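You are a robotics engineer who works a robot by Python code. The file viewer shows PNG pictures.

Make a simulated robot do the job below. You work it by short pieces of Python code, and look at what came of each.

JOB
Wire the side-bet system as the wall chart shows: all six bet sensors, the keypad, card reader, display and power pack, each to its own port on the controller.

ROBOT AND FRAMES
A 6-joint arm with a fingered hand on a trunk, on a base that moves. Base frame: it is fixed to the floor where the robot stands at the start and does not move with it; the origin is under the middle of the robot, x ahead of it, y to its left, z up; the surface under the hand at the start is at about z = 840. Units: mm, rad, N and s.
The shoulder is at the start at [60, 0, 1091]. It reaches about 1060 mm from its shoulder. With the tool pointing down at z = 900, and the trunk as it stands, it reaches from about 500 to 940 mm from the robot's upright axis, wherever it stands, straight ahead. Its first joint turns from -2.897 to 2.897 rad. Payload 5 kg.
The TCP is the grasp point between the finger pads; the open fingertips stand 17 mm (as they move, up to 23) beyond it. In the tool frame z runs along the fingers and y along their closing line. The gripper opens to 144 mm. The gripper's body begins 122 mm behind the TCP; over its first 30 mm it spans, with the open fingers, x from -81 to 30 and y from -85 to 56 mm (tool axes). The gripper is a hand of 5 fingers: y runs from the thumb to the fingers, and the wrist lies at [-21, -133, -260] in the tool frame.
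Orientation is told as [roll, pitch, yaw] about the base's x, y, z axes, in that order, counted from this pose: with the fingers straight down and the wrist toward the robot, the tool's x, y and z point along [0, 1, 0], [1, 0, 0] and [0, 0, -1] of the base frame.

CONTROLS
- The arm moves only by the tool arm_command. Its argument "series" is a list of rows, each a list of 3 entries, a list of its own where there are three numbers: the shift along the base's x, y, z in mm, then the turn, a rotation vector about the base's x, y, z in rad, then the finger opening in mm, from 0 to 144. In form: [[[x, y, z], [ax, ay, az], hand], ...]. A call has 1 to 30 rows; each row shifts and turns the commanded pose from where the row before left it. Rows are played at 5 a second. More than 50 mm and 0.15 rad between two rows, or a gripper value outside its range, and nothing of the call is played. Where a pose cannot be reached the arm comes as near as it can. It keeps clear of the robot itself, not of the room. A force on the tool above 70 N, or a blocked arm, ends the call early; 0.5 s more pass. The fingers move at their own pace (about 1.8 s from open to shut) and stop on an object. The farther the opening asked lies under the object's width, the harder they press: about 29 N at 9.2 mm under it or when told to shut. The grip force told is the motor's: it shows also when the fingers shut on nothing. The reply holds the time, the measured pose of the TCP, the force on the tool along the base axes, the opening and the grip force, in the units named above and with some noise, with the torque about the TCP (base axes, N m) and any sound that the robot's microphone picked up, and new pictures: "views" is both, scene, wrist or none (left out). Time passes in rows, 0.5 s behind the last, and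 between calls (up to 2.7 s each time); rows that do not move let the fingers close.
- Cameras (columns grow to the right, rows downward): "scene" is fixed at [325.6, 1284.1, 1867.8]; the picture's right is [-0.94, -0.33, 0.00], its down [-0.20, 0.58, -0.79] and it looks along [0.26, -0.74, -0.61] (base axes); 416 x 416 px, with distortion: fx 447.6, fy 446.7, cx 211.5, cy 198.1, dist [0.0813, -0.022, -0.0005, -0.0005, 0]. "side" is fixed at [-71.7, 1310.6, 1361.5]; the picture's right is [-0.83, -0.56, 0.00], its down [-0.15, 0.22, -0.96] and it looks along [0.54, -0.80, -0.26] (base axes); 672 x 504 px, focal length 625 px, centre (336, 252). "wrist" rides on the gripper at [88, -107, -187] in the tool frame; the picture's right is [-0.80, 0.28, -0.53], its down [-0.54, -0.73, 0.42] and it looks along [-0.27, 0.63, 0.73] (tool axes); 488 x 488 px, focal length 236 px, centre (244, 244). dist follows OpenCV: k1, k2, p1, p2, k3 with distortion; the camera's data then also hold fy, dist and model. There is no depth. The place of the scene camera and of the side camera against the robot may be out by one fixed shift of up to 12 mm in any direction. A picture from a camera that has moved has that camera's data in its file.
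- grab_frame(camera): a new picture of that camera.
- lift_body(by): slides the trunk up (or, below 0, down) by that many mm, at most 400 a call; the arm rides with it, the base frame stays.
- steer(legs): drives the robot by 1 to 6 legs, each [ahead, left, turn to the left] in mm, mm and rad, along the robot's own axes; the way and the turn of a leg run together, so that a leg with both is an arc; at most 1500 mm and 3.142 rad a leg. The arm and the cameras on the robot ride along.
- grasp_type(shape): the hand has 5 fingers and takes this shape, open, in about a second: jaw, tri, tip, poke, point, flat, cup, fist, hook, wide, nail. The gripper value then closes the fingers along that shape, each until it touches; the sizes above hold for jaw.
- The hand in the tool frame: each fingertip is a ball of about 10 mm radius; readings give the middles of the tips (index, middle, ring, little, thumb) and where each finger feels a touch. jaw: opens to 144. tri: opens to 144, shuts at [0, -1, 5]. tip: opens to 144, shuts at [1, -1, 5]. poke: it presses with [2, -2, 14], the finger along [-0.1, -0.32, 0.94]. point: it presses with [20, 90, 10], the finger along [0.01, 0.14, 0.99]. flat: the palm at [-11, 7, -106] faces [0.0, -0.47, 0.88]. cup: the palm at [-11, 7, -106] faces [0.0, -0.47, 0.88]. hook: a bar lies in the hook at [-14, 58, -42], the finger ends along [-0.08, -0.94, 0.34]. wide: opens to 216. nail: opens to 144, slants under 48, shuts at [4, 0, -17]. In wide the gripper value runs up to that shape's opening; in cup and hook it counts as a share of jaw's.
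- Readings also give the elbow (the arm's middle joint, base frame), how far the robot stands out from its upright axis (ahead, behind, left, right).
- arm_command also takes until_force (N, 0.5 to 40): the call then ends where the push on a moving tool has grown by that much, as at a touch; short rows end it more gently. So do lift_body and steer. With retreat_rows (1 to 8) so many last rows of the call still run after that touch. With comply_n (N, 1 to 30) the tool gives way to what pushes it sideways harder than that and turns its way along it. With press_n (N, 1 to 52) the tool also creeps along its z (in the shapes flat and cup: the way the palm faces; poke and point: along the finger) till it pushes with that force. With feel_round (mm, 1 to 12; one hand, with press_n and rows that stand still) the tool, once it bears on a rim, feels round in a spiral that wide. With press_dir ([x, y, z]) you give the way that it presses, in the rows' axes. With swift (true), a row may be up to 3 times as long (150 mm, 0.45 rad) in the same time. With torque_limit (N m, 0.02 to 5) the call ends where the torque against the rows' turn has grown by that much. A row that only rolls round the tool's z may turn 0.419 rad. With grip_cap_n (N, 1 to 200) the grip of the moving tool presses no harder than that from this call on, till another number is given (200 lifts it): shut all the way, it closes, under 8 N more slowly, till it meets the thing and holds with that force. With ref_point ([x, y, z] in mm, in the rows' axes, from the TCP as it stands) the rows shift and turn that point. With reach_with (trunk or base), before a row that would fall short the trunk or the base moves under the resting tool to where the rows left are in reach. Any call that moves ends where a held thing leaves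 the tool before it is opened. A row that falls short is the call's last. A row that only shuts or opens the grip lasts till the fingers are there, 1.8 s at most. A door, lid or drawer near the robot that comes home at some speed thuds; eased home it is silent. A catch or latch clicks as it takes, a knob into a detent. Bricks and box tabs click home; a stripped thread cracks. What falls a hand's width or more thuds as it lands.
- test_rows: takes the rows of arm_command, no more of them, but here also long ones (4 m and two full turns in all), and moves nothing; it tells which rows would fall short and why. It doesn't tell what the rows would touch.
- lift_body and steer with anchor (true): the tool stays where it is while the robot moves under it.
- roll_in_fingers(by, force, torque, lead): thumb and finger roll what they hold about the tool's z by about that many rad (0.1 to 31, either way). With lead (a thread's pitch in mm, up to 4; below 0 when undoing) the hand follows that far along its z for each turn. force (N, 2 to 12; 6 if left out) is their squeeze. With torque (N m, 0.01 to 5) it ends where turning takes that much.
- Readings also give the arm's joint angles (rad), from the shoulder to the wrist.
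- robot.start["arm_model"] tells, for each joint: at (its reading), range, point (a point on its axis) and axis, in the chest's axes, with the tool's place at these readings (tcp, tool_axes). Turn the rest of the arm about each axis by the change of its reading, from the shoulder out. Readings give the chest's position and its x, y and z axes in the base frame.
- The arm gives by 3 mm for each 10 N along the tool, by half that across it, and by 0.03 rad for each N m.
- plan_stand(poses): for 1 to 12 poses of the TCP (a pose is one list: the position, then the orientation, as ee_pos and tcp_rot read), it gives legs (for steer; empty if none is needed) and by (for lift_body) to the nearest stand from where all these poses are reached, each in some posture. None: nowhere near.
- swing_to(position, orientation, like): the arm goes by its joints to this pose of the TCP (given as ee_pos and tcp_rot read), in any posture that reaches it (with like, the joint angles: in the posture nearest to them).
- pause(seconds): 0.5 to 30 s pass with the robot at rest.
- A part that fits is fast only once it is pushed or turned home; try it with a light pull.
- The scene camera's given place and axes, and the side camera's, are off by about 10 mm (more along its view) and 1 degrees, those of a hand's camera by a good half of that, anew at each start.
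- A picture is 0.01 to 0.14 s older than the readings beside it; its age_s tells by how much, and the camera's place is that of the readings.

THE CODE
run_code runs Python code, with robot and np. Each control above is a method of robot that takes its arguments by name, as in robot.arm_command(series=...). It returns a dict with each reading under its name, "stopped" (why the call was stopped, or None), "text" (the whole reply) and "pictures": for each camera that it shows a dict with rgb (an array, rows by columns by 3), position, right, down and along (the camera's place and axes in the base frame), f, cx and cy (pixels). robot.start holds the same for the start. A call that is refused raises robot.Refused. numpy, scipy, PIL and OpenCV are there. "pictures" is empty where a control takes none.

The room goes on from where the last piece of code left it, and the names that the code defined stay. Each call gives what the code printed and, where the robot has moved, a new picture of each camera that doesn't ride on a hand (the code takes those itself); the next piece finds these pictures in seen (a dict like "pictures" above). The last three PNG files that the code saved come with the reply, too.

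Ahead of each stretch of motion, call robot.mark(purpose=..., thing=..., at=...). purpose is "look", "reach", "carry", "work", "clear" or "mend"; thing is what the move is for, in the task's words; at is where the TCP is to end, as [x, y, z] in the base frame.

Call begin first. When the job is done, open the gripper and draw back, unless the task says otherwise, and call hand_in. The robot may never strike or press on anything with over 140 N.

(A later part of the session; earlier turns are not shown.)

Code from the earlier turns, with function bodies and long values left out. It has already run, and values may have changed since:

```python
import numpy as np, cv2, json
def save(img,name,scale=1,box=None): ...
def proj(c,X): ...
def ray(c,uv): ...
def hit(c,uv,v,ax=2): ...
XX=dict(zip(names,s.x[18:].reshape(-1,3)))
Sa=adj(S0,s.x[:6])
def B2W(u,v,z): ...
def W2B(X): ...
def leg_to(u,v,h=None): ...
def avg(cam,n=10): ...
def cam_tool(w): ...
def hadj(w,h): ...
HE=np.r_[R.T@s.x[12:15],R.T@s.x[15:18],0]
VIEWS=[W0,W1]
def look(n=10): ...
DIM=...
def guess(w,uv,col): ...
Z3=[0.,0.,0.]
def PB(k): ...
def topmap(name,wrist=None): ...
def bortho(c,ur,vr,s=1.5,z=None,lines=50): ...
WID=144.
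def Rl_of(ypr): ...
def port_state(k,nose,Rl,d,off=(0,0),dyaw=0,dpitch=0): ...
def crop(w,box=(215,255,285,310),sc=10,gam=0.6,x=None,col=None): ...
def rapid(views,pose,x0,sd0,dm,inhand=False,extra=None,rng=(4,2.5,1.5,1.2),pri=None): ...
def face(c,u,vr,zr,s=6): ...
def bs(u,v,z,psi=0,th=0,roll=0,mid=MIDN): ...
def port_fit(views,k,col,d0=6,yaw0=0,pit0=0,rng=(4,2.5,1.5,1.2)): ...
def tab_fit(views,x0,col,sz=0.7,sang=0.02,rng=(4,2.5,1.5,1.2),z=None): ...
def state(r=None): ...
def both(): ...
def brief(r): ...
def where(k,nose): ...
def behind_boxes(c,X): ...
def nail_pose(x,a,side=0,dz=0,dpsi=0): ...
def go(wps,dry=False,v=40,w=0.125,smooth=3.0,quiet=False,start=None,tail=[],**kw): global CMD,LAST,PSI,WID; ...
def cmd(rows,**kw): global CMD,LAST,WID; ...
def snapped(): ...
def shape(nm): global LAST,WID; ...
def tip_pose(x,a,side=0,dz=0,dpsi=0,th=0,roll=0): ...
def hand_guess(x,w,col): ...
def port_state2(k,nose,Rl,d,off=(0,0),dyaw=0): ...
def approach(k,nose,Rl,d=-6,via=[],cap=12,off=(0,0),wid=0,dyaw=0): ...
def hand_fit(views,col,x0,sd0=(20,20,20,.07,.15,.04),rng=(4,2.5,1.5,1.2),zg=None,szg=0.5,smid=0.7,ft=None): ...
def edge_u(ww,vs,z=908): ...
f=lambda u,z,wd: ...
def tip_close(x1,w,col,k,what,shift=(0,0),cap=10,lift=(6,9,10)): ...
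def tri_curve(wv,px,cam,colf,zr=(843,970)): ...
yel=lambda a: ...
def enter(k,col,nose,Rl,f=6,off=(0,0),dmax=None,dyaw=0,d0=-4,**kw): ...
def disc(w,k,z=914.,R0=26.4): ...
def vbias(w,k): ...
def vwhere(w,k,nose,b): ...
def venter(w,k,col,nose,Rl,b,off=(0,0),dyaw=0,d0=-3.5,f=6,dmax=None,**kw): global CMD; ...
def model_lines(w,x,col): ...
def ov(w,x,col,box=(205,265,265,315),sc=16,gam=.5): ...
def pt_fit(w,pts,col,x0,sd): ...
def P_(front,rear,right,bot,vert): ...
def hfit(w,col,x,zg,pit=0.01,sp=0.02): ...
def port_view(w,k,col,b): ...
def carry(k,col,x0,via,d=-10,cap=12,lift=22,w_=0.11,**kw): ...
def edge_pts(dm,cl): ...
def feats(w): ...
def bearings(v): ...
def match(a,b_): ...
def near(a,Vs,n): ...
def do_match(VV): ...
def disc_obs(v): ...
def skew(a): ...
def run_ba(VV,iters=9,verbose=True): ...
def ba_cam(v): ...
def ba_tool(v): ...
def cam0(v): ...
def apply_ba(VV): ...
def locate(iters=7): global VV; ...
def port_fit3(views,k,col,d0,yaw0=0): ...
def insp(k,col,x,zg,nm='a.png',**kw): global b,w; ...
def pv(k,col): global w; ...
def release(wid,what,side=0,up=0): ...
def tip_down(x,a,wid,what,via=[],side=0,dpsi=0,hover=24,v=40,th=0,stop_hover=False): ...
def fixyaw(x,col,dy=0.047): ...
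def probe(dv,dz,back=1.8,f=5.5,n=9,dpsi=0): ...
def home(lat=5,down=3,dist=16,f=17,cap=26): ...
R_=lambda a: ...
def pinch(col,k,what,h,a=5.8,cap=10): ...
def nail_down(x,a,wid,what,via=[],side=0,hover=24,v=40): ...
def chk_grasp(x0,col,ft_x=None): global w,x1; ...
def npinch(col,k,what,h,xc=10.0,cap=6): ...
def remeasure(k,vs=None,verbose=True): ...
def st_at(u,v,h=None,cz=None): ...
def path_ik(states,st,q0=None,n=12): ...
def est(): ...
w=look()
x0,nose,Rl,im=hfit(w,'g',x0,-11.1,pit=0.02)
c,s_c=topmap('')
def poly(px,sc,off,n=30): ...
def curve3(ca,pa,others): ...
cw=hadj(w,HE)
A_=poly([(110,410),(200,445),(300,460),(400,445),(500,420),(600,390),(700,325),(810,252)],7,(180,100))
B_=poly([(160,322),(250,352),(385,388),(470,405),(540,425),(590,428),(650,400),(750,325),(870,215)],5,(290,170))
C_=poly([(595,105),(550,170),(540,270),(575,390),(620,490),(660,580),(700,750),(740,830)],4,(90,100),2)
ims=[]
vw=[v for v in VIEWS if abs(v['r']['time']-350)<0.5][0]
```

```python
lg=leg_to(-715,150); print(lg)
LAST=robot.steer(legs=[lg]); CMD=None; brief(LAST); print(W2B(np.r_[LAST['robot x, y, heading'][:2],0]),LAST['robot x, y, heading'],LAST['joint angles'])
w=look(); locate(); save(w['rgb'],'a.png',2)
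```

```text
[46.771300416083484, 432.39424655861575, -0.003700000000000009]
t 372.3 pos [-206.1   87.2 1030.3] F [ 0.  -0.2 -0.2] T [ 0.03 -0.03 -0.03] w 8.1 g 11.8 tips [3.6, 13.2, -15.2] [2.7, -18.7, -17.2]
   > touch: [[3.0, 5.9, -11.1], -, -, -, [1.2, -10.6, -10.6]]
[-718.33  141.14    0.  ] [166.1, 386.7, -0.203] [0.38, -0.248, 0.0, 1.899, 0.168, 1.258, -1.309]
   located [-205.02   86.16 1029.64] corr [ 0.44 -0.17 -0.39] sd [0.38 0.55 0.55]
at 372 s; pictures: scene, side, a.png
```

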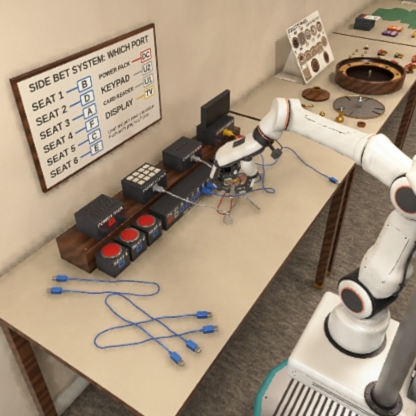

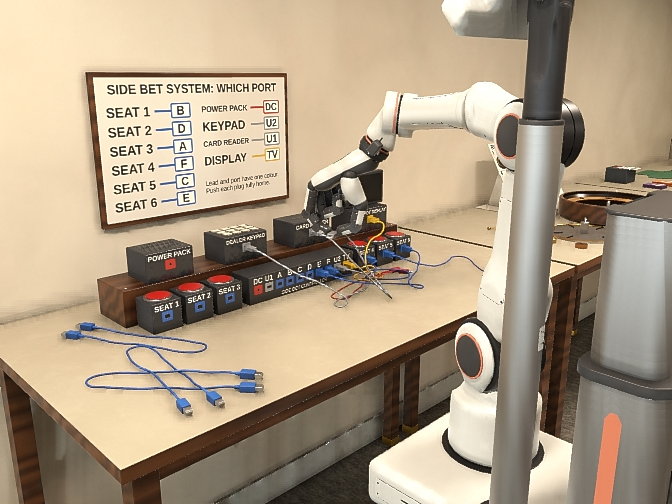

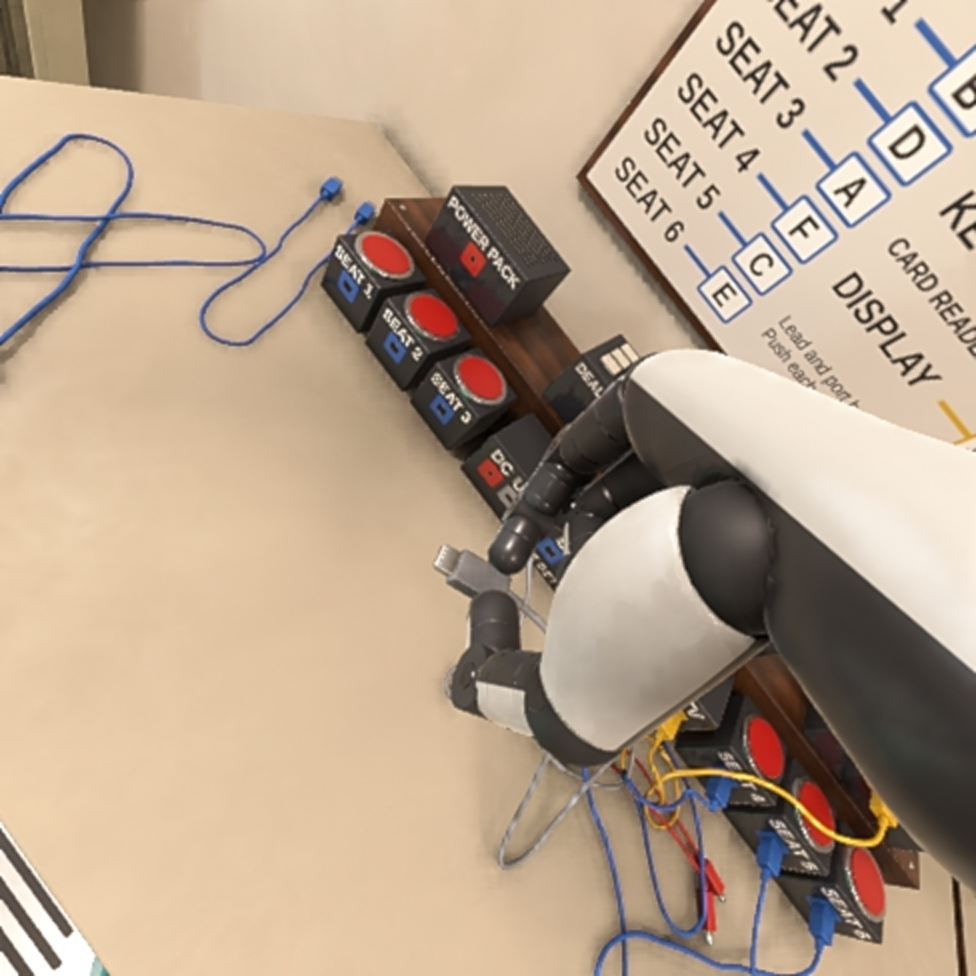

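```python
k='U1'; col='g'
Rl=Rl_of(x0[3:]); nose=x0[:3]+Rl[:,0]*(DIM[col][0]/2+DIM[col][3])
go([(-195,120,990,0.9,0,0,0,30),(-140,122,905,0.1,0,0,0,30),(*port_state(k,nose,Rl,-28),0,25),(*port_state(k,nose,Rl,-10),0,8)],w=0.11,smooth=2,grip_cap_n=14)
x,nose,Rl=insp(k,col,x0,-11.1,pit=0.02)
```

```text
rows 25 ikerr 0.0 margins [2.49 1.11 0.51 1.65 1.19 1.52] min|j6| 0.94 maxstep 0.23 end [-0.18  0.47  0.    1.47 -1.21  1.67  1.46]
t 377.7 pos [-52.  108.6 863.7] F [-0.6  0.3 -1. ] T [0.02 0.01 0.02] w 8.0 g 13.5 tips [3.6, 13.2, -15.2] [2.7, -18.7, -17.2]
   > touch: [[1.4, 5.9, -10.0], -, -, -, [0.7, -10.8, -9.9]]
   err [-0.07  1.02 -1.13] [ 0.2  0.2 -0.1]
   located [-51.48 106.48 864.05] corr [0.12 0.19 1.03] sd [0.3  0.41 0.38]
Traceback (most recent call last):
  File "code29", line 39, in occl
    if index not in w['hm']: w['hm'][index]=down(handmask(w,c,np.array([0,0,488,488]),index,1.5))>0.2
                                                 ~~~~~~~~^^^^^^^^^^^^^^^^^^^^^^^^^^^^^^^^^^^^^^^
  File "code22", line 8, in handmask
    capsule(c,lab,box,T(th),10.5+grow,T(j1),(10.5 if nail else 13)+grow,1); capsule(c,lab,box,T(j1),13+grow,T([0,-55,-80]),17+grow,1)
    ~~~~~~~^^^^^^^^^^^^^^^^^^^^^^^^^^^^^^^^^^^^^^^^^^^^^^^^^^^^^^^^^^^^^^^
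  File "code14", line 21, in capsule
    poly(lab,cv2.convexHull(np.vstack(pts).astype(np.float32))[:,0],box,val)
    ~~~~^^^^^^^^^^^^^^^^^^^^^^^^^^^^^^^^^^^^^^^^^^^^^^^^^^^^^^^^^^^^^^^^^^^^
  File "code162", line 2, in poly
    p=(np.array(px,float)+.5)/sc-.5+off; return np.vstack([np.linspace(p[i],p[i+1],n,endpoint=False) for i in range(len(p)-1)]+[p[-1:]])
      ~~~~~~~~~~~~~~~~~~~~~~~^~~
ValueError: operands could not be broadcast together with shapes (2928,2928) (26,2)
at 378 s; pictures: scene, side
```

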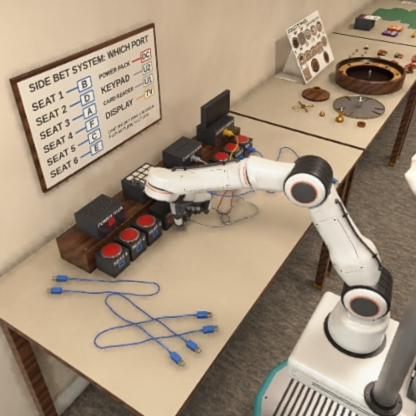

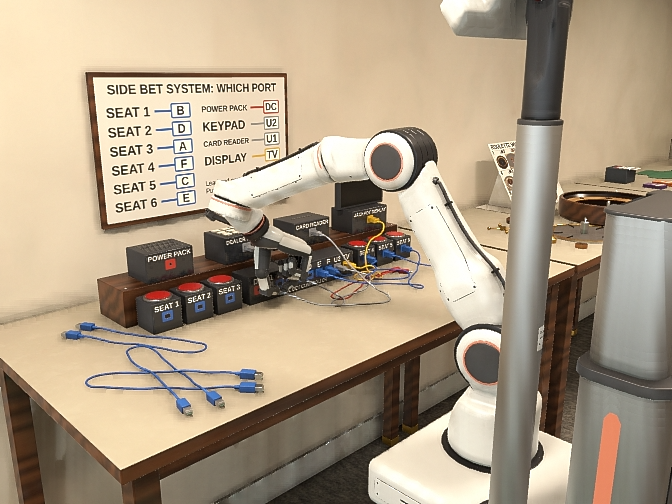

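```python
import linecache,re
polyline=poly
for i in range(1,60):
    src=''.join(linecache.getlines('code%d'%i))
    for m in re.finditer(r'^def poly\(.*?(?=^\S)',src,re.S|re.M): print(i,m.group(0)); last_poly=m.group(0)
exec(last_poly)
x,nose,Rl=insp(k,col,x0,-11.1,pit=0.02)
```

```text
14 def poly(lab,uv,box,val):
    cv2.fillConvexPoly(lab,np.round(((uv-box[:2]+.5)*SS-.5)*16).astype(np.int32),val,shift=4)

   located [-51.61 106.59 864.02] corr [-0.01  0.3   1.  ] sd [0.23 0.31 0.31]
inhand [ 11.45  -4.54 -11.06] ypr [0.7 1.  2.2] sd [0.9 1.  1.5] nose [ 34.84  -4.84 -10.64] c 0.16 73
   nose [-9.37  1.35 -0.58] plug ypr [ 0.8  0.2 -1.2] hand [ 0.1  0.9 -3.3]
at 378 s; pictures: a.png
```

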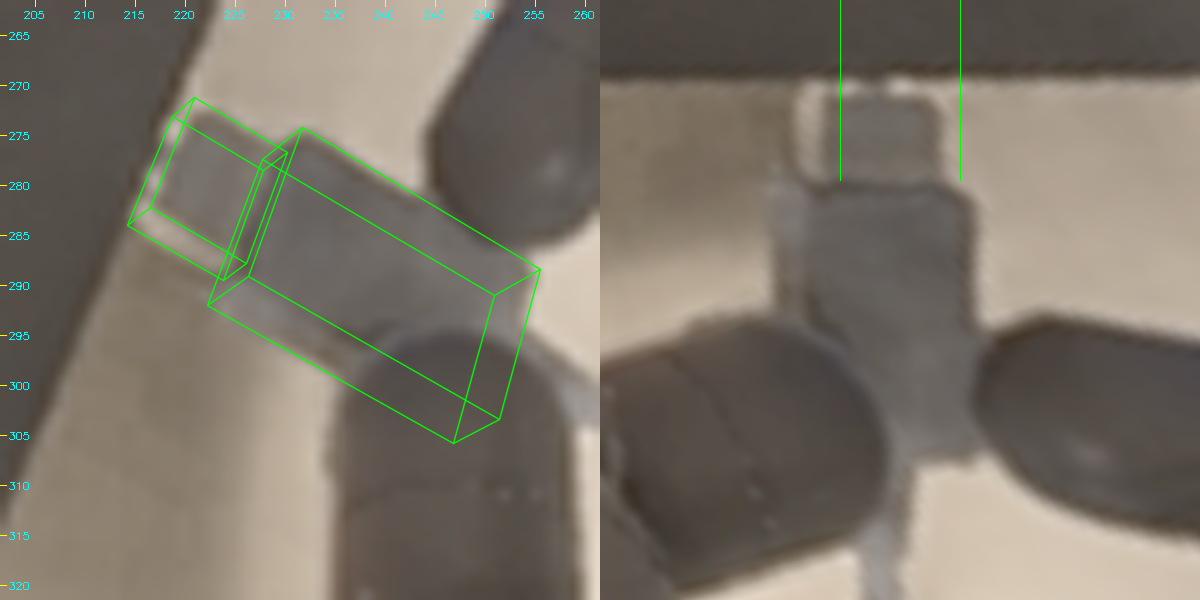

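```python
x,nose,Rl=fixyaw(x,col,0.02)
venter(w,k,col,nose,Rl,(0,0),off=(0.0,0.3),d0=-4.5,f=6,grip_cap_n=18)
x,nose,Rl=insp(k,col,x,-11.1,pit=0.02)
```

```text
t 379.9 pos [-40.7 107.9 863.5] F [-1.1 -0.9  0.8] T [ 0.02  0.02 -0.03] w 6.5 g 18.4 tips [3.6, 13.2, -15.2] [2.9, -18.4, -16.9]
   > touch: [[1.3, 6.2, -9.0], -, -, -, [-0.2, -10.6, -9.4]]
   > stopped in row 9: the force on the tool changed by as much as was asked; the commanded pose now lies on the row's line, as far along as the tool got
   located [-40.39 107.22 864.31] corr [ 1.24 -0.23 -0.02] sd [0.23 0.31 0.27]
inhand [ 10.92  -5.87 -10.86] ypr [2.5 1.1 3.6] sd [1.6 1.1 1.7] nose [ 34.29  -6.89 -10.4 ] c 0.1 24
   nose [ 1.54  2.42 -0.42] plug ypr [0.4 0.3 1.7] hand [-2.1  0.9 -1.9]
at 380 s; pictures: scene, side, a.png
```

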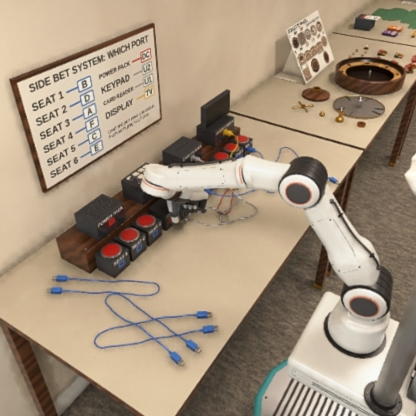

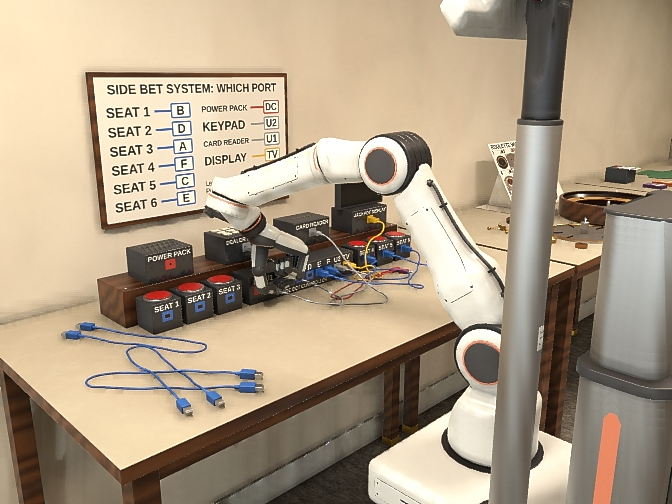

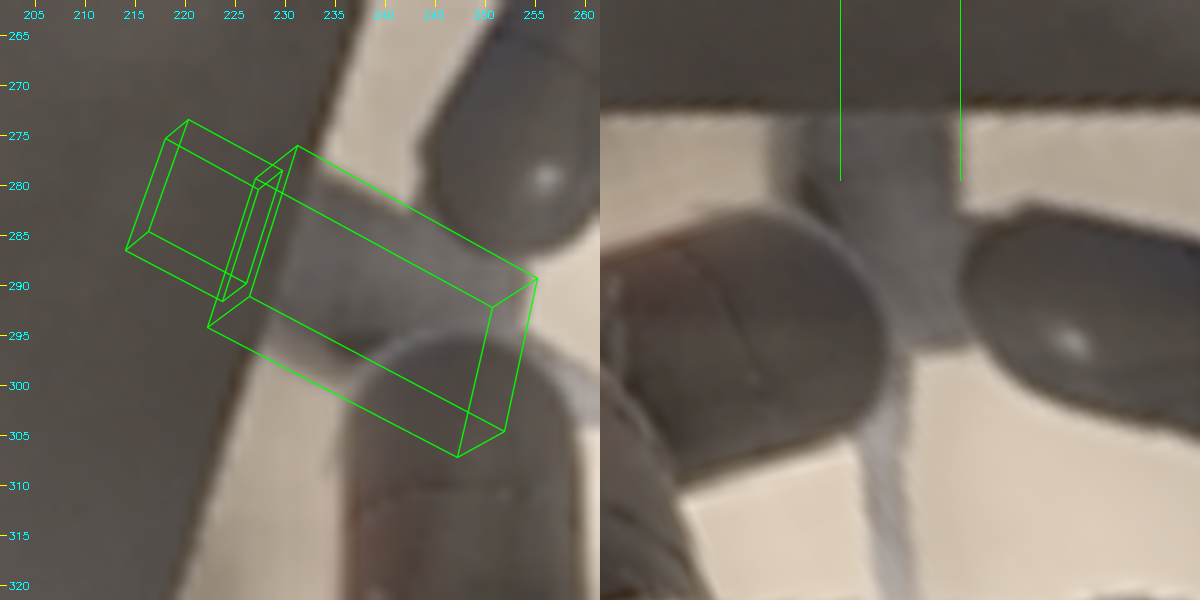

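```python
c,s_c=topmap('')
w378=VIEWS[-2]
for zg in(-11.1,-9.5,-8,-6.5):
    xx,nn,RR,im=hfit(w378,'g',x0,zg,pit=0.02); print('    378',vwhere(w378,k,nn,np.zeros(2)))
for zg in(-9.5,-8,-6.5):
    xx,nn,RR,im=hfit(w,'g',x,zg,pit=0.02); print('    now',vwhere(w,k,nn,np.zeros(2)))
save(s_c['rgb'],'a.png',12,(235,255,315,315))
vs=[v for v in VIEWS if v['r']['time']>338]
save(np.hstack([crop(v,(210,262,270,322),5) for v in vs if v['r']['gripper_width']<15]),'b.png'); print([v['r']['time'] for v in vs if v['r']['gripper_width']<15])
```

```text
inhand [ 11.45  -4.54 -11.06] ypr [0.7 1.  2.2] sd [0.9 1.  1.5] nose [ 34.84  -4.85 -10.64] c 0.16 73
    378 [-9.53  1.34 -0.41]
inhand [10.72 -3.58 -9.48] ypr [0.7 1.1 2. ] sd [0.9 1.1 1.6] nose [34.11 -3.87 -9.04] c 0.2 73
    378 [-10.23   0.27  -1.96]
inhand [ 9.98 -2.64 -7.99] ypr [0.7 1.1 2. ] sd [1.  1.1 1.6] nose [33.37 -2.92 -7.54] c 0.24 72
    378 [-10.95  -0.77  -3.42]
inhand [ 9.24 -1.68 -6.49] ypr [0.6 1.2 2. ] sd [1.  1.1 1.6] nose [32.64 -1.92 -6.  ] c 0.29 71
    378 [-11.66  -1.87  -4.91]
inhand [10.11 -4.93 -9.31] ypr [2.8 1.1 3.5] sd [1.6 1.1 1.7] nose [33.48 -6.09 -8.86] c 0.09 23
    now [ 0.73  1.6  -1.94]
inhand [ 9.37 -4.06 -7.85] ypr [3.  1.1 3.3] sd [1.7 1.1 1.7] nose [32.74 -5.29 -7.42] c 0.1 24
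    now [-0.03  0.78 -3.37]
inhand [ 8.62 -3.19 -6.38] ypr [3.3 1.  3.2] sd [1.7 1.1 1.7] nose [31.97 -4.52 -5.96] c 0.12 24
    now [-0.79 -0.01 -4.82]
[338.8, 340.9, 343.6, 366.0, 369.7, 372.3, 377.7, 377.7, 379.9]
at 380 s; pictures: a.png
```

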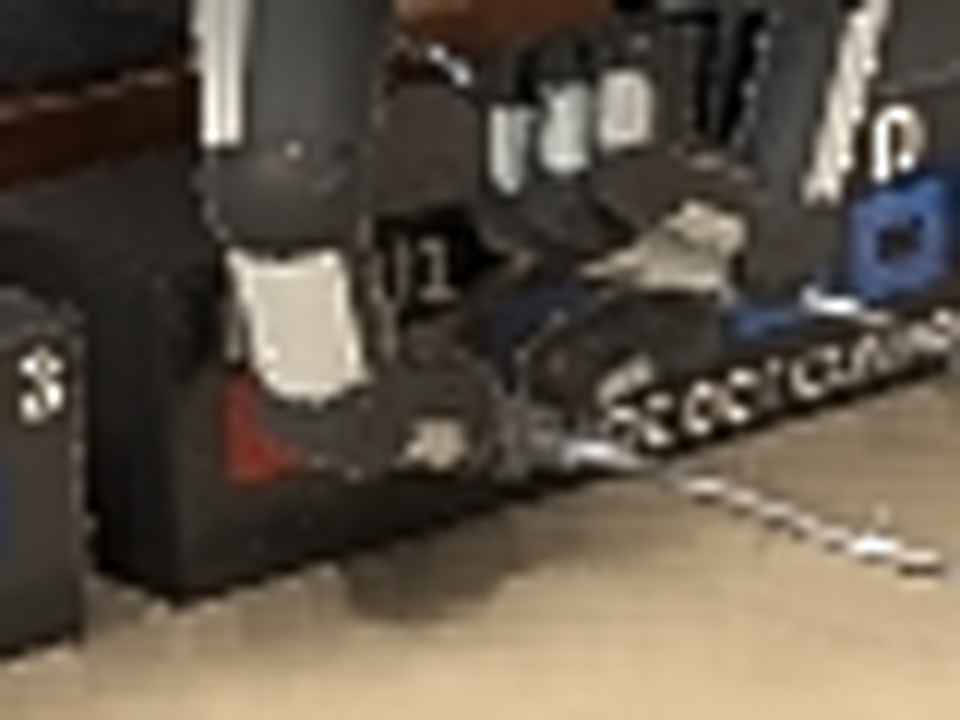

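```python
import io,contextlib
def zscan(vw,col,x,zs,pit=0.02):
    dm=DIM[col]; out=[]
    def pose(x,w): tp,tR=cam_tool(w); return tp+tR@x[:3],tR@Rl_of(x[3:])
    for zg in zs:
        pri=np.array(x,float); pri[4]=pit; pri[5]=0.06
        ex_=lambda y:[((y[:3]+Rl_of(y[3:])[:,0]*(-y[0]))[2]-zg)/0.15]
        with contextlib.redirect_stdout(io.StringIO()):
            xx,sd,im,c_,n=rapid([vw],pose,np.array(x,float),np.array([20,20,20,.3,.02,.03]),dm,True,ex_,(3,2,1.5,1.2),pri)
        out.append((zg,round(c_,3),xx[:2].round(1).tolist()))
    return out
for vw in vs:
    if vw['r']['time'] in (338.8,366.0,369.7,372.3,377.7) and vw['r']['gripper_width']<15:
        xi=np.array([10.5,-2 if vw['r']['time']<350 else -4,-11,0.02,0.02,0.05])
        print(vw['r']['time'],vw['r']['gripper_width'],zscan(vw,'g',xi,(-15,-13,-11,-9,-7)))
S_=avg('side',20); s_c=dict(Sa); s_c['rgb']=S_['rgb']
box=(262,275,302,305); im=cv2.resize((255*(s_c['rgb'][box[1]:box[3],box[0]:box[2]]/255.)**.6).astype(np.uint8),None,fx=24,fy=24,interpolation=cv2.INTER_CUBIC).copy()
tp,tR=cam_tool(w)
for zg,cl in((-11.1,(0,255,0)),(-7.0,(255,0,0))):
    with contextlib.redirect_stdout(io.StringIO()): xx,nn,RR,_=hfit(w,'g',x,zg,pit=0.02)
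    pts=np.array([[-13.4,8,3.9],[-13.4,-8,3.9],[-13.4,-8,-3.9],[-13.4,8,-3.9],[-13.4,8,3.9],[-13.4,0,0],[-24,0,0]])
    q=(proj(s_c,tp+(xx[:3]+pts@RR.T)@tR.T)-box[:2]+.5)*24; cv2.polylines(im,[q.astype(np.int32)],False,cl,1)
for kk in('D','DC'):
    q=(proj(s_c,XX[kk][None])[0]-box[:2]+.5)*24; cv2.circle(im,tuple(q.astype(int)),4,(255,255,0),-1)
save(im,'a.png')
```

```text
338.8 10.5 [(-15, 0.157, [13.4, -3.4]), (-13, 0.187, [12.4, -2.2]), (-11, 0.23, [11.4, -0.9]), (-9, 0.27, [10.4, 0.4]), (-7, 0.237, [9.4, 1.8])]
366.0 9.4 [(-15, 0.144, [10.4, -6.2]), (-13, 0.178, [9.8, -5.0]), (-11, 0.224, [9.2, -3.7]), (-9, 0.224, [8.6, -2.3]), (-7, 0.261, [9.1, -0.8])]
369.7 8.1 [(-15, 0.147, [11.7, -6.6]), (-13, 0.168, [11.1, -5.5]), (-11, 0.132, [10.6, -4.3]), (-9, 0.104, [9.9, -3.1]), (-7, 0.107, [9.2, -2.0])]
372.3 8.1 [(-15, 0.156, [12.9, -6.4]), (-13, 0.186, [10.8, -5.3]), (-11, 0.223, [10.2, -4.2]), (-9, 0.186, [9.6, -3.1]), (-7, 0.115, [8.8, -2.0])]
377.7 8.0 [(-15, 0.1, [13.1, -6.8]), (-13, 0.124, [12.2, -5.6]), (-11, 0.159, [11.3, -4.4]), (-9, 0.217, [10.4, -3.2]), (-7, 0.267, [9.4, -1.9])]
377.7 8.0 [(-15, 0.096, [13.0, -6.8]), (-13, 0.121, [12.2, -5.6]), (-11, 0.162, [11.3, -4.4]), (-9, 0.217, [10.4, -3.2]), (-7, 0.277, [9.4, -1.9])]
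at 380 s; pictures: a.png
```

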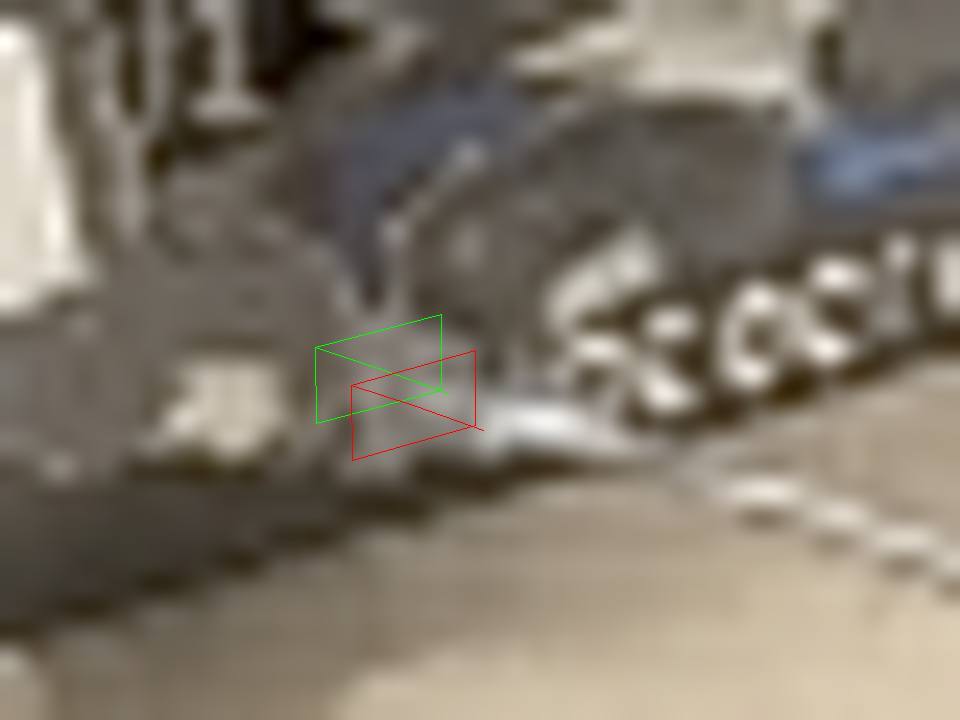

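```python
probe(-0.3,4.1,back=2.2,f=5.5,n=8)
x,nose,Rl=insp(k,col,x,-7.3,pit=0.02)
```

```text
t 382.2 pos [-40.  107.5 868. ] F [ 0.4 -0.  -0.8] T [ 0.02 -0.06  0.  ] w 5.4 g 17.5 tips [5.9, 12.0, -15.0] [1.1, -19.3, -16.8]
   > touch: [[0.1, 6.0, -8.3], -, -, -, [-2.7, -10.9, -7.5]]
   > stopped in row 7: the force on the tool changed by as much as was asked; the commanded pose now lies on the row's line, as far along as the tool got
   located [-39.18 106.37 868.59] corr [1.71 0.09 0.18] sd [0.21 0.29 0.26]
inhand [ 7.82 -4.36 -7.2 ] ypr [7.1 1.1 3.2] sd [1.4 1.1 1.7] nose [31.04 -7.25 -6.75] c 0.08 28
   nose [-0.42  1.93  0.13] plug ypr [5.  0.4 1.2] hand [-2.1  0.9 -1.9]
at 382 s; pictures: scene, side, a.png
```

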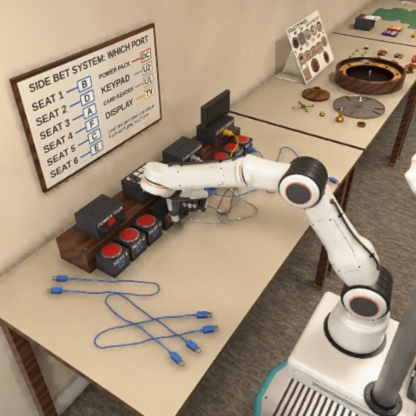

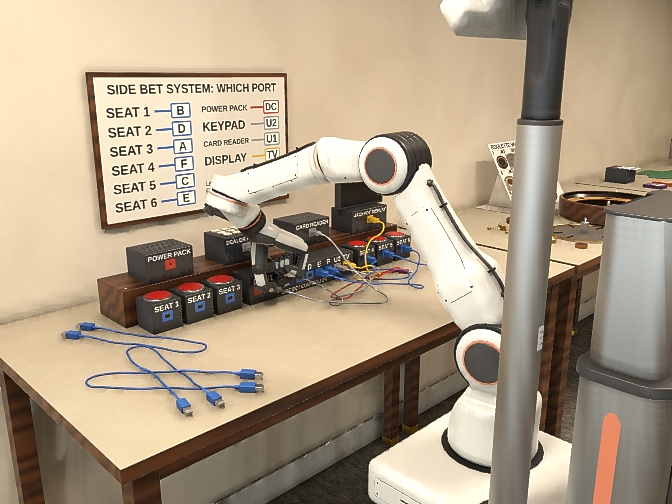

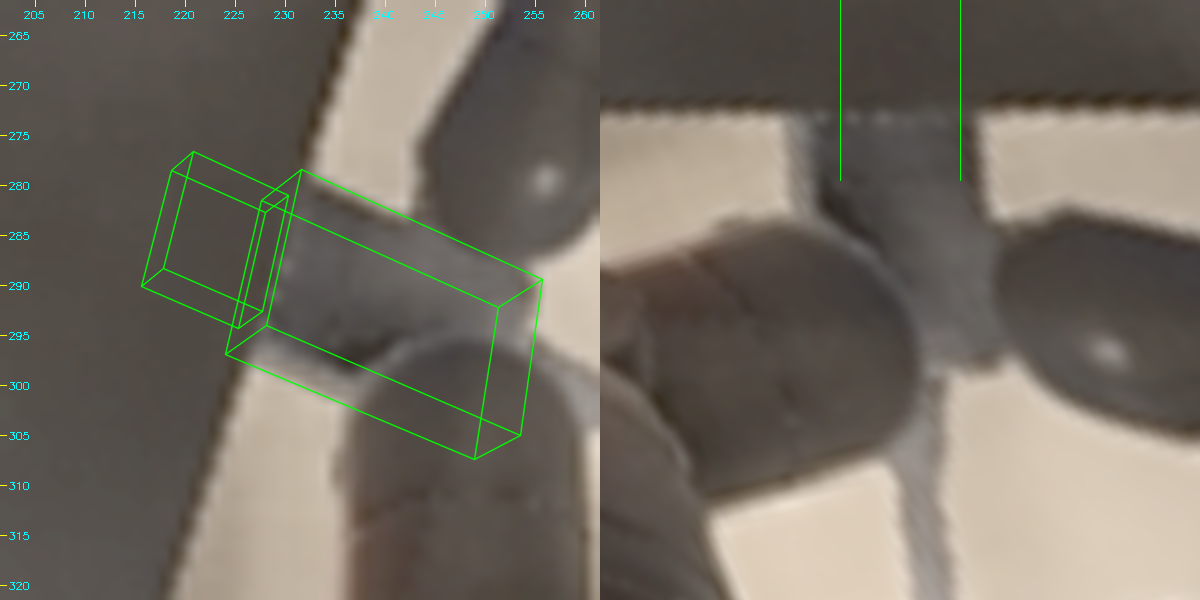

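```python
robot.mark(purpose='mend',thing='free plug of the card reader lead',at=[float(q) for q in B2W(-75,122,835)])
s_=est()
go([(s_[0]-10,s_[1],s_[2],s_[3],0.01,-0.02,0,8),(-72,120,852,0,0,-0.01,0,15),(-75,122,838.6,0,0,-0.01,0,7)],smooth=1.5,grip_cap_n=14)
cmd([[Z3,Z3,25.],[Z3,Z3,25.]])
xg=np.array([-67,124,846,0.1,0,0]); h=chk_grasp(xg,'g')
```

```text
rows 7 ikerr 0.0 margins [2.67 1.57 0.98 1.67 1.16 1.48] min|j6| 1.6 maxstep 0.05 end [-0.19  0.43  0.    1.58 -1.14  1.6   1.52]
t 384.0 pos [-73.8 122.5 840.2] F [-2.  -0.5  3.8] T [ 0.06 -0.08 -0.01] w 4.6 g 14.4 tips [5.9, 12.0, -15.0] [2.3, -19.0, -17.5]
   > touch: [[0.1, 5.1, -8.0], -, -, -, [-2.1, -12.2, -7.1]]
   err [ 0.82 -0.15  2.24] [-0.3  0.3  0.2]
t 386.5 pos [-73.9 122.5 840.4] F [-0.2 -0.1 -0.9] T [-0.    0.02  0.  ] w 25.6 g 0.1 tips [3.5, 22.9, -16.1] [2.8, -23.3, -17.3]
   > mean force: [-0.15, 0.07, 0.37]
g table [-66.28 125.59 845.9 ] psi -7.4 p/r [-0.  0.] sd [0.45 0.38 0.3 ] c 0.1 41
  in tool [ 8.4  -4.07 -4.43] [-7.   0.1  0.5] a 8.2 [3.5, 22.9, -16.1] [2.8, -23.3, -17.3]
at 387 s; pictures: scene, side, a.png
```

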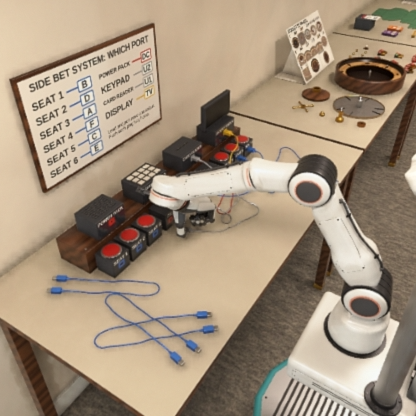

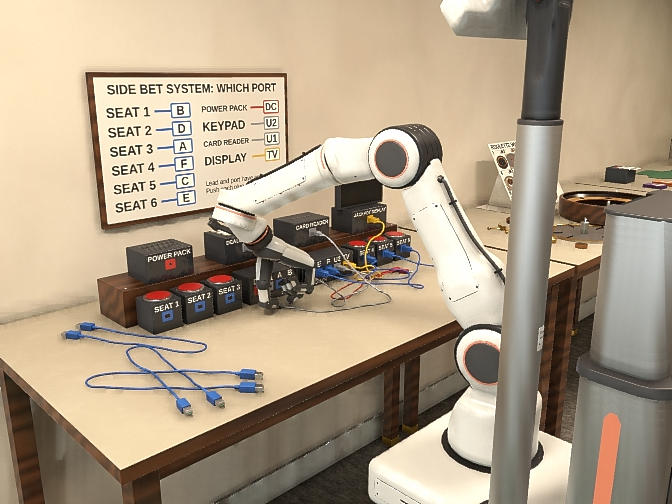

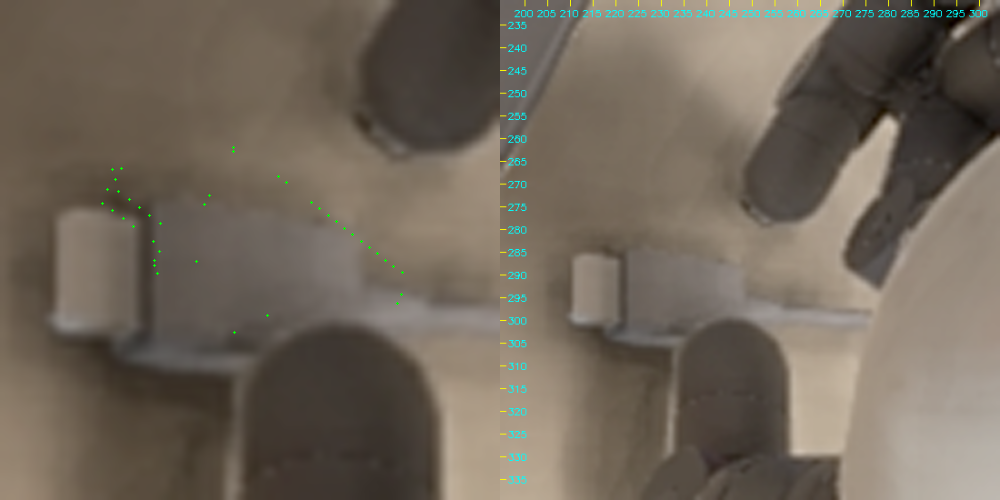

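```python
locate(); g0=guess(w,(235,294),'g'); print(g0)
xg,im=tab_fit([w],(g0[0],g0[1],np.radians(21)),'g',sz=0.3); print(hand_guess(xg,w,'g'))
save(np.hstack([im,cv2.resize(w['rgb'],(500,500))]),'a.png')
```

```text
located [-74.06 122.02 841.14] corr [ 0.64  0.47 -0.36] sd [0.21 0.29 0.28]
[-62.16 129.14 846.68]
g table [-62.83 131.37 845.9 ] psi 21.1 p/r [-0.4  0.1] sd [0.25 0.29 0.3 ] c 0.14 67
[11.18 -9.39 -4.81  0.38 -0.01  0.01]
at 387 s; pictures: a.png
```

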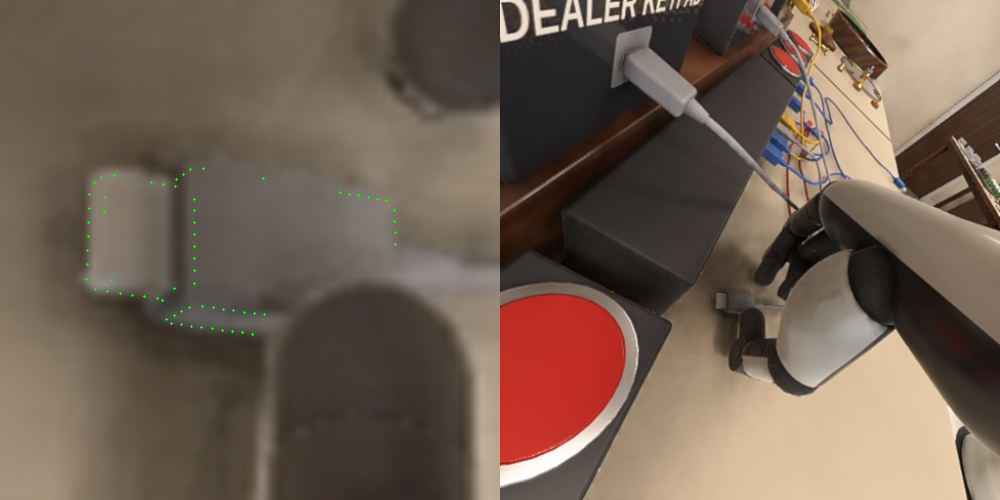

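```python
t=nail_pose(xg,6.3,0.0); t[5]=-0.01; print(t)
go([(*t[:2],t[2]+4.5,*t[3:],25.6,6),(*t[:2],t[2]+0.3,*t[3:],25.6,6)],smooth=1,w=0.1)
h=chk_grasp(xg,'g')
```

```text
[-72.71 127.24 834.6    0.37   0.    -0.01]
rows 6 ikerr 0.0 margins [2.67 1.64 0.8  1.73 1.29 1.5 ] min|j6| 1.27 maxstep 0.08 end [-0.19  0.31  0.    1.76 -1.1   1.27  1.42]
t 388.2 pos [-73.7 128.  835. ] F [-0.   0.5  1.8] T [-0.05 -0.   -0.02] w 25.4 g 0.0 tips [3.5, 22.9, -16.1] [2.8, -23.3, -17.3]
   > touch: [[8.4, 16.5, -5.2], -, -, -, -]
   err [-0.97 -0.25  0.46] [ 0.   0.1 -0.4]
g table [-63.16 129.2  845.89] psi 20.4 p/r [0.2 0.1] sd [0.19 0.28 0.3 ] c 0.11 96
  in tool [ 11.05   2.18 -10.52] [-0.8  0.2  1. ] a 5.5 [3.5, 22.9, -16.1] [2.8, -23.3, -17.3]
at 388 s; pictures: scene, side, a.png
```

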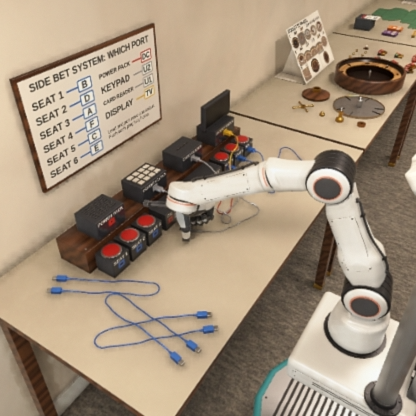

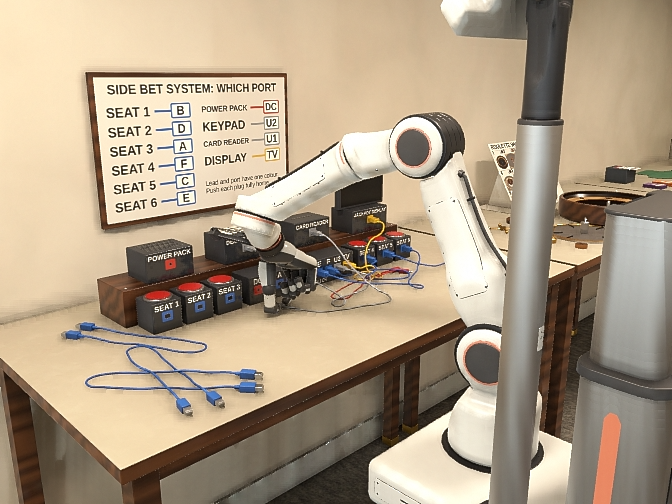

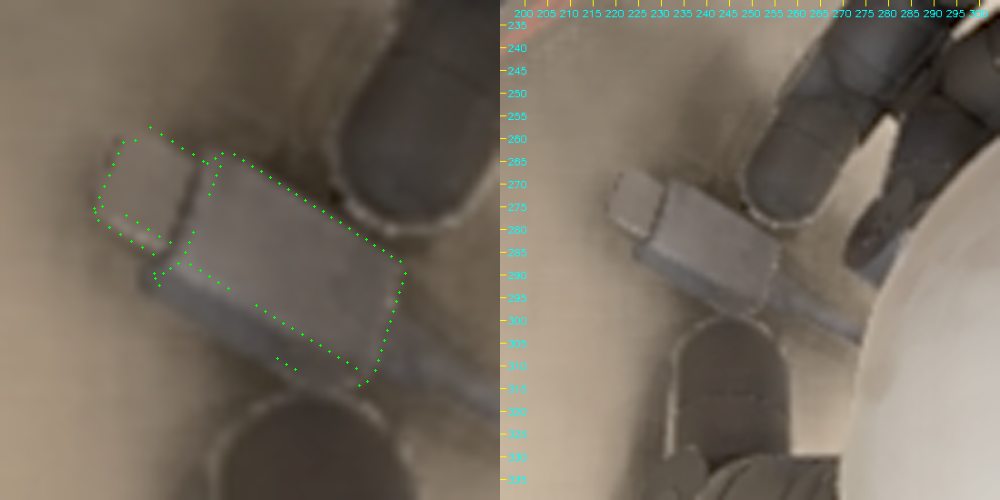

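```python
shift=(float(h[0]-10.3),float(np.clip(h[1]+1.2,-2.5,2.5))); tp,tR=cam_tool(w); d=tR@np.array([shift[0],shift[1],0.]); d[2]=0
cmd([[[float(q) for q in d],Z3,WID],[Z3,Z3,WID],[Z3,Z3,0.],[Z3,Z3,0.]],press_n=3,grip_cap_n=6)
x0=np.array([10.3,-1.6,-11.0,0.0,0.02,0.03])
w=look(); x0,nose,Rl,im=hfit(w,'g',x0,-11.1,pit=0.02); save(np.hstack([ov(w,x0,'g',(202,252,272,322),8),cv2.resize(crop(w,(195,230,305,340),5),(560,560))]),'a.png')
```

```text
t 389.7 pos [-72.2 124.5 833.7] F [ 0.4 -1.   2.9] T [-0.01 -0.04 -0.01] w 13.0 g 5.9 tips [4.9, 15.6, -15.3] [3.2, -18.4, -18.3]
   > mean force: [-0.08, -1.04, 2.83]
   > touch: [[6.6, 7.7, -13.0], -, -, -, [3.7, -9.4, -16.1]]
inhand [ 10.58  -0.49 -10.83] ypr [2.2 1.2 4. ] sd [1.  1.1 1.5] nose [ 33.96  -1.38 -10.33] c 0.12 69
at 390 s; pictures: scene, side, a.png
```

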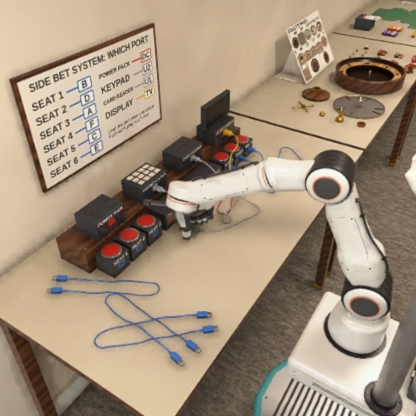

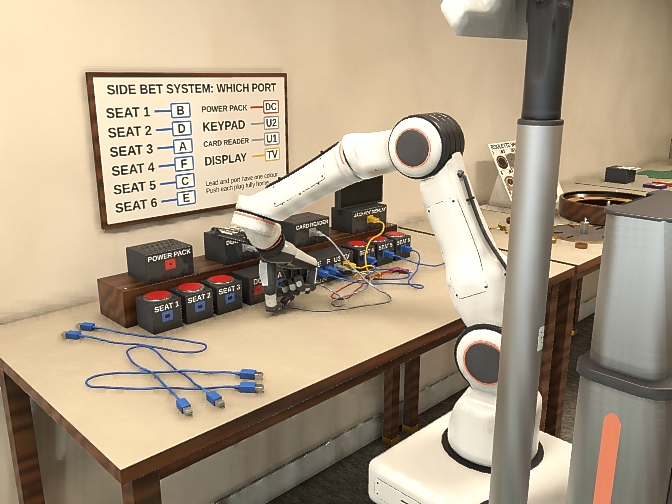

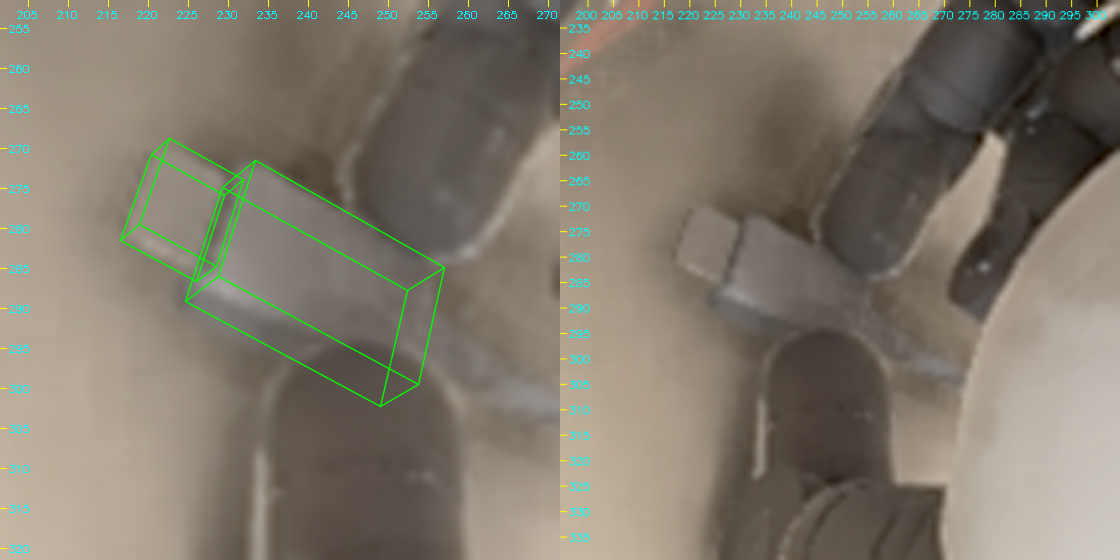

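```python
robot.mark(purpose='carry',thing='free plug of the card reader lead',at=[float(q) for q in B2W(*(PB('U1')+[-52,0,-10]))])
s_=est()
go([(s_[0],s_[1],s_[2]+12,0.3,0,0,0,7),(*port_state(k,nose,Rl,-22),0,15),(*port_state(k,nose,Rl,-10),0,8)],w=0.11,smooth=2,grip_cap_n=14)
x,nose,Rl=insp(k,col,x0,-11.1,pit=0.02)
```

```text
rows 9 ikerr 0.0 margins [2.67 1.58 0.81 1.64 1.16 1.51] min|j6| 1.27 maxstep 0.1 end [-0.19  0.48  0.    1.46 -1.23  1.7   1.49]
t 391.8 pos [-51.4 110.8 861.8] F [-1.6  0.4  0. ] T [0. 0. 0.] w 9.6 g 14.4 tips [4.1, 15.3, -16.2] [2.3, -17.1, -18.1]
   > touch: [[3.2, 8.2, -14.1], -, -, -, [2.9, -8.7, -15.8]]
   err [ 0.23 -0.11 -2.49] [ 0.3 -0.1  0.1]
   located [-50.74 110.57 862.96] corr [0.61 0.62 1.26] sd [0.18 0.25 0.21]
inhand [ 12.01  -1.84 -11.06] ypr [1.9 0.7 2.4] sd [1.  1.1 1.5] nose [ 35.39  -2.62 -10.76] c 0.18 69
   nose [-7.94  1.97 -1.11] plug ypr [-0.  -0.5 -1.5] hand [-2.   1.4 -3.9]
at 392 s; pictures: scene, side, a.png
```

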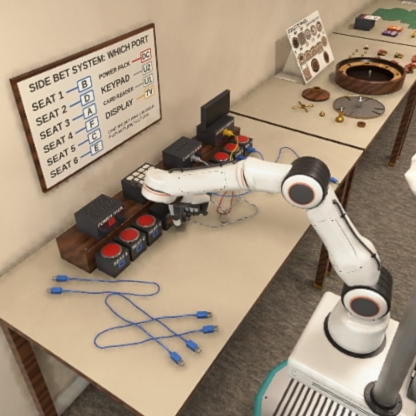

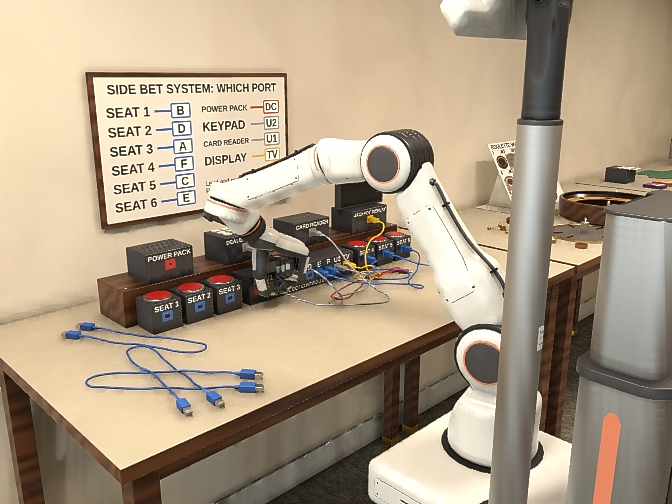

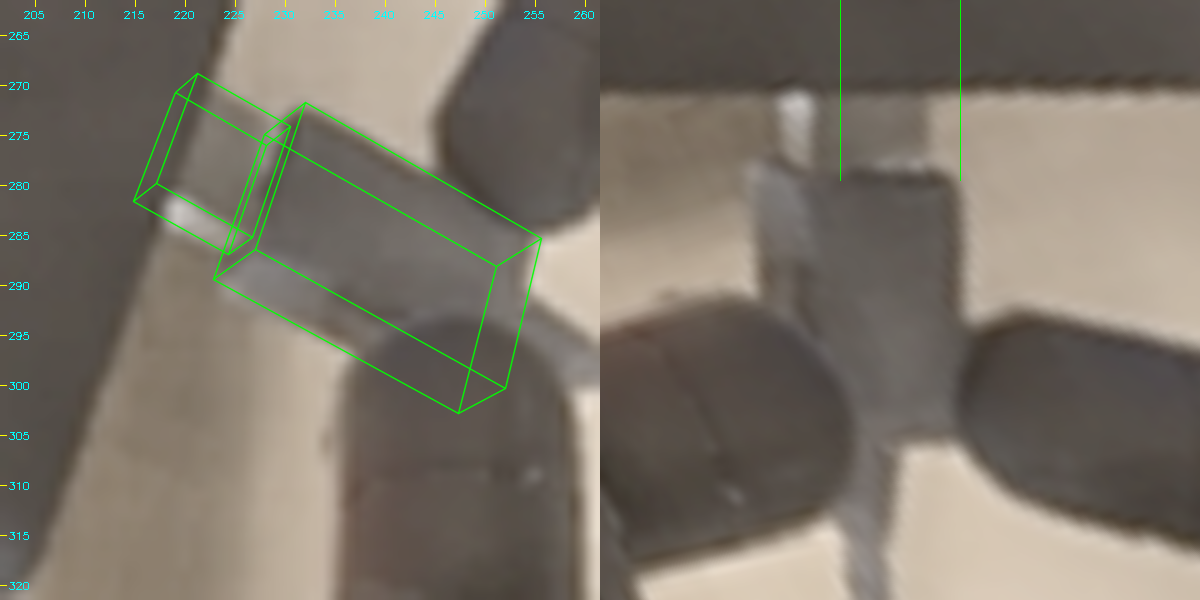

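```python
def side_ov(w,x,col,zgs,pit=0.02,sc=24,nm='b.png'):
    S_=avg('side',20); s_c=dict(Sa); s_c['rgb']=S_['rgb']; tp,tR=cam_tool(w); dm=DIM[col]; a,b2=dm[1]/2,dm[2]/2
    q0=proj(s_c,(tp+tR@x[:3])[None])[0].astype(int); box=np.array([q0[0]-18,q0[1]-14,q0[0]+22,q0[1]+16])
    im=cv2.resize((255*(s_c['rgb'][box[1]:box[3],box[0]:box[2]]/255.)**.6).astype(np.uint8),None,fx=sc,fy=sc,interpolation=cv2.INTER_CUBIC).copy()
    for zg,cl in zip(zgs,((0,255,0),(255,0,0),(0,255,255))):
        with contextlib.redirect_stdout(io.StringIO()): xx,nn,RR,_=hfit(w,col,x,zg,pit=pit)
        pts=np.array([[13.4,a,b2],[-13.4,a,b2],[-13.4,-a,b2],[-13.4,-a,-b2],[-13.4,a,-b2],[13.4,a,-b2],[-13.4,a,-b2],[-13.4,a,b2],[-13.4,0,0],[-24,0,0]])
        q=(proj(s_c,tp+(xx[:3]+pts@RR.T)@tR.T)-box[:2]+.5)*sc; cv2.polylines(im,[q.astype(np.int32)],False,cl,1)
    save(im,nm); return s_c
s_c=side_ov(w,x,'g',(-11.1,-8.5))
```

```text
at 392 s; pictures: b.png
```

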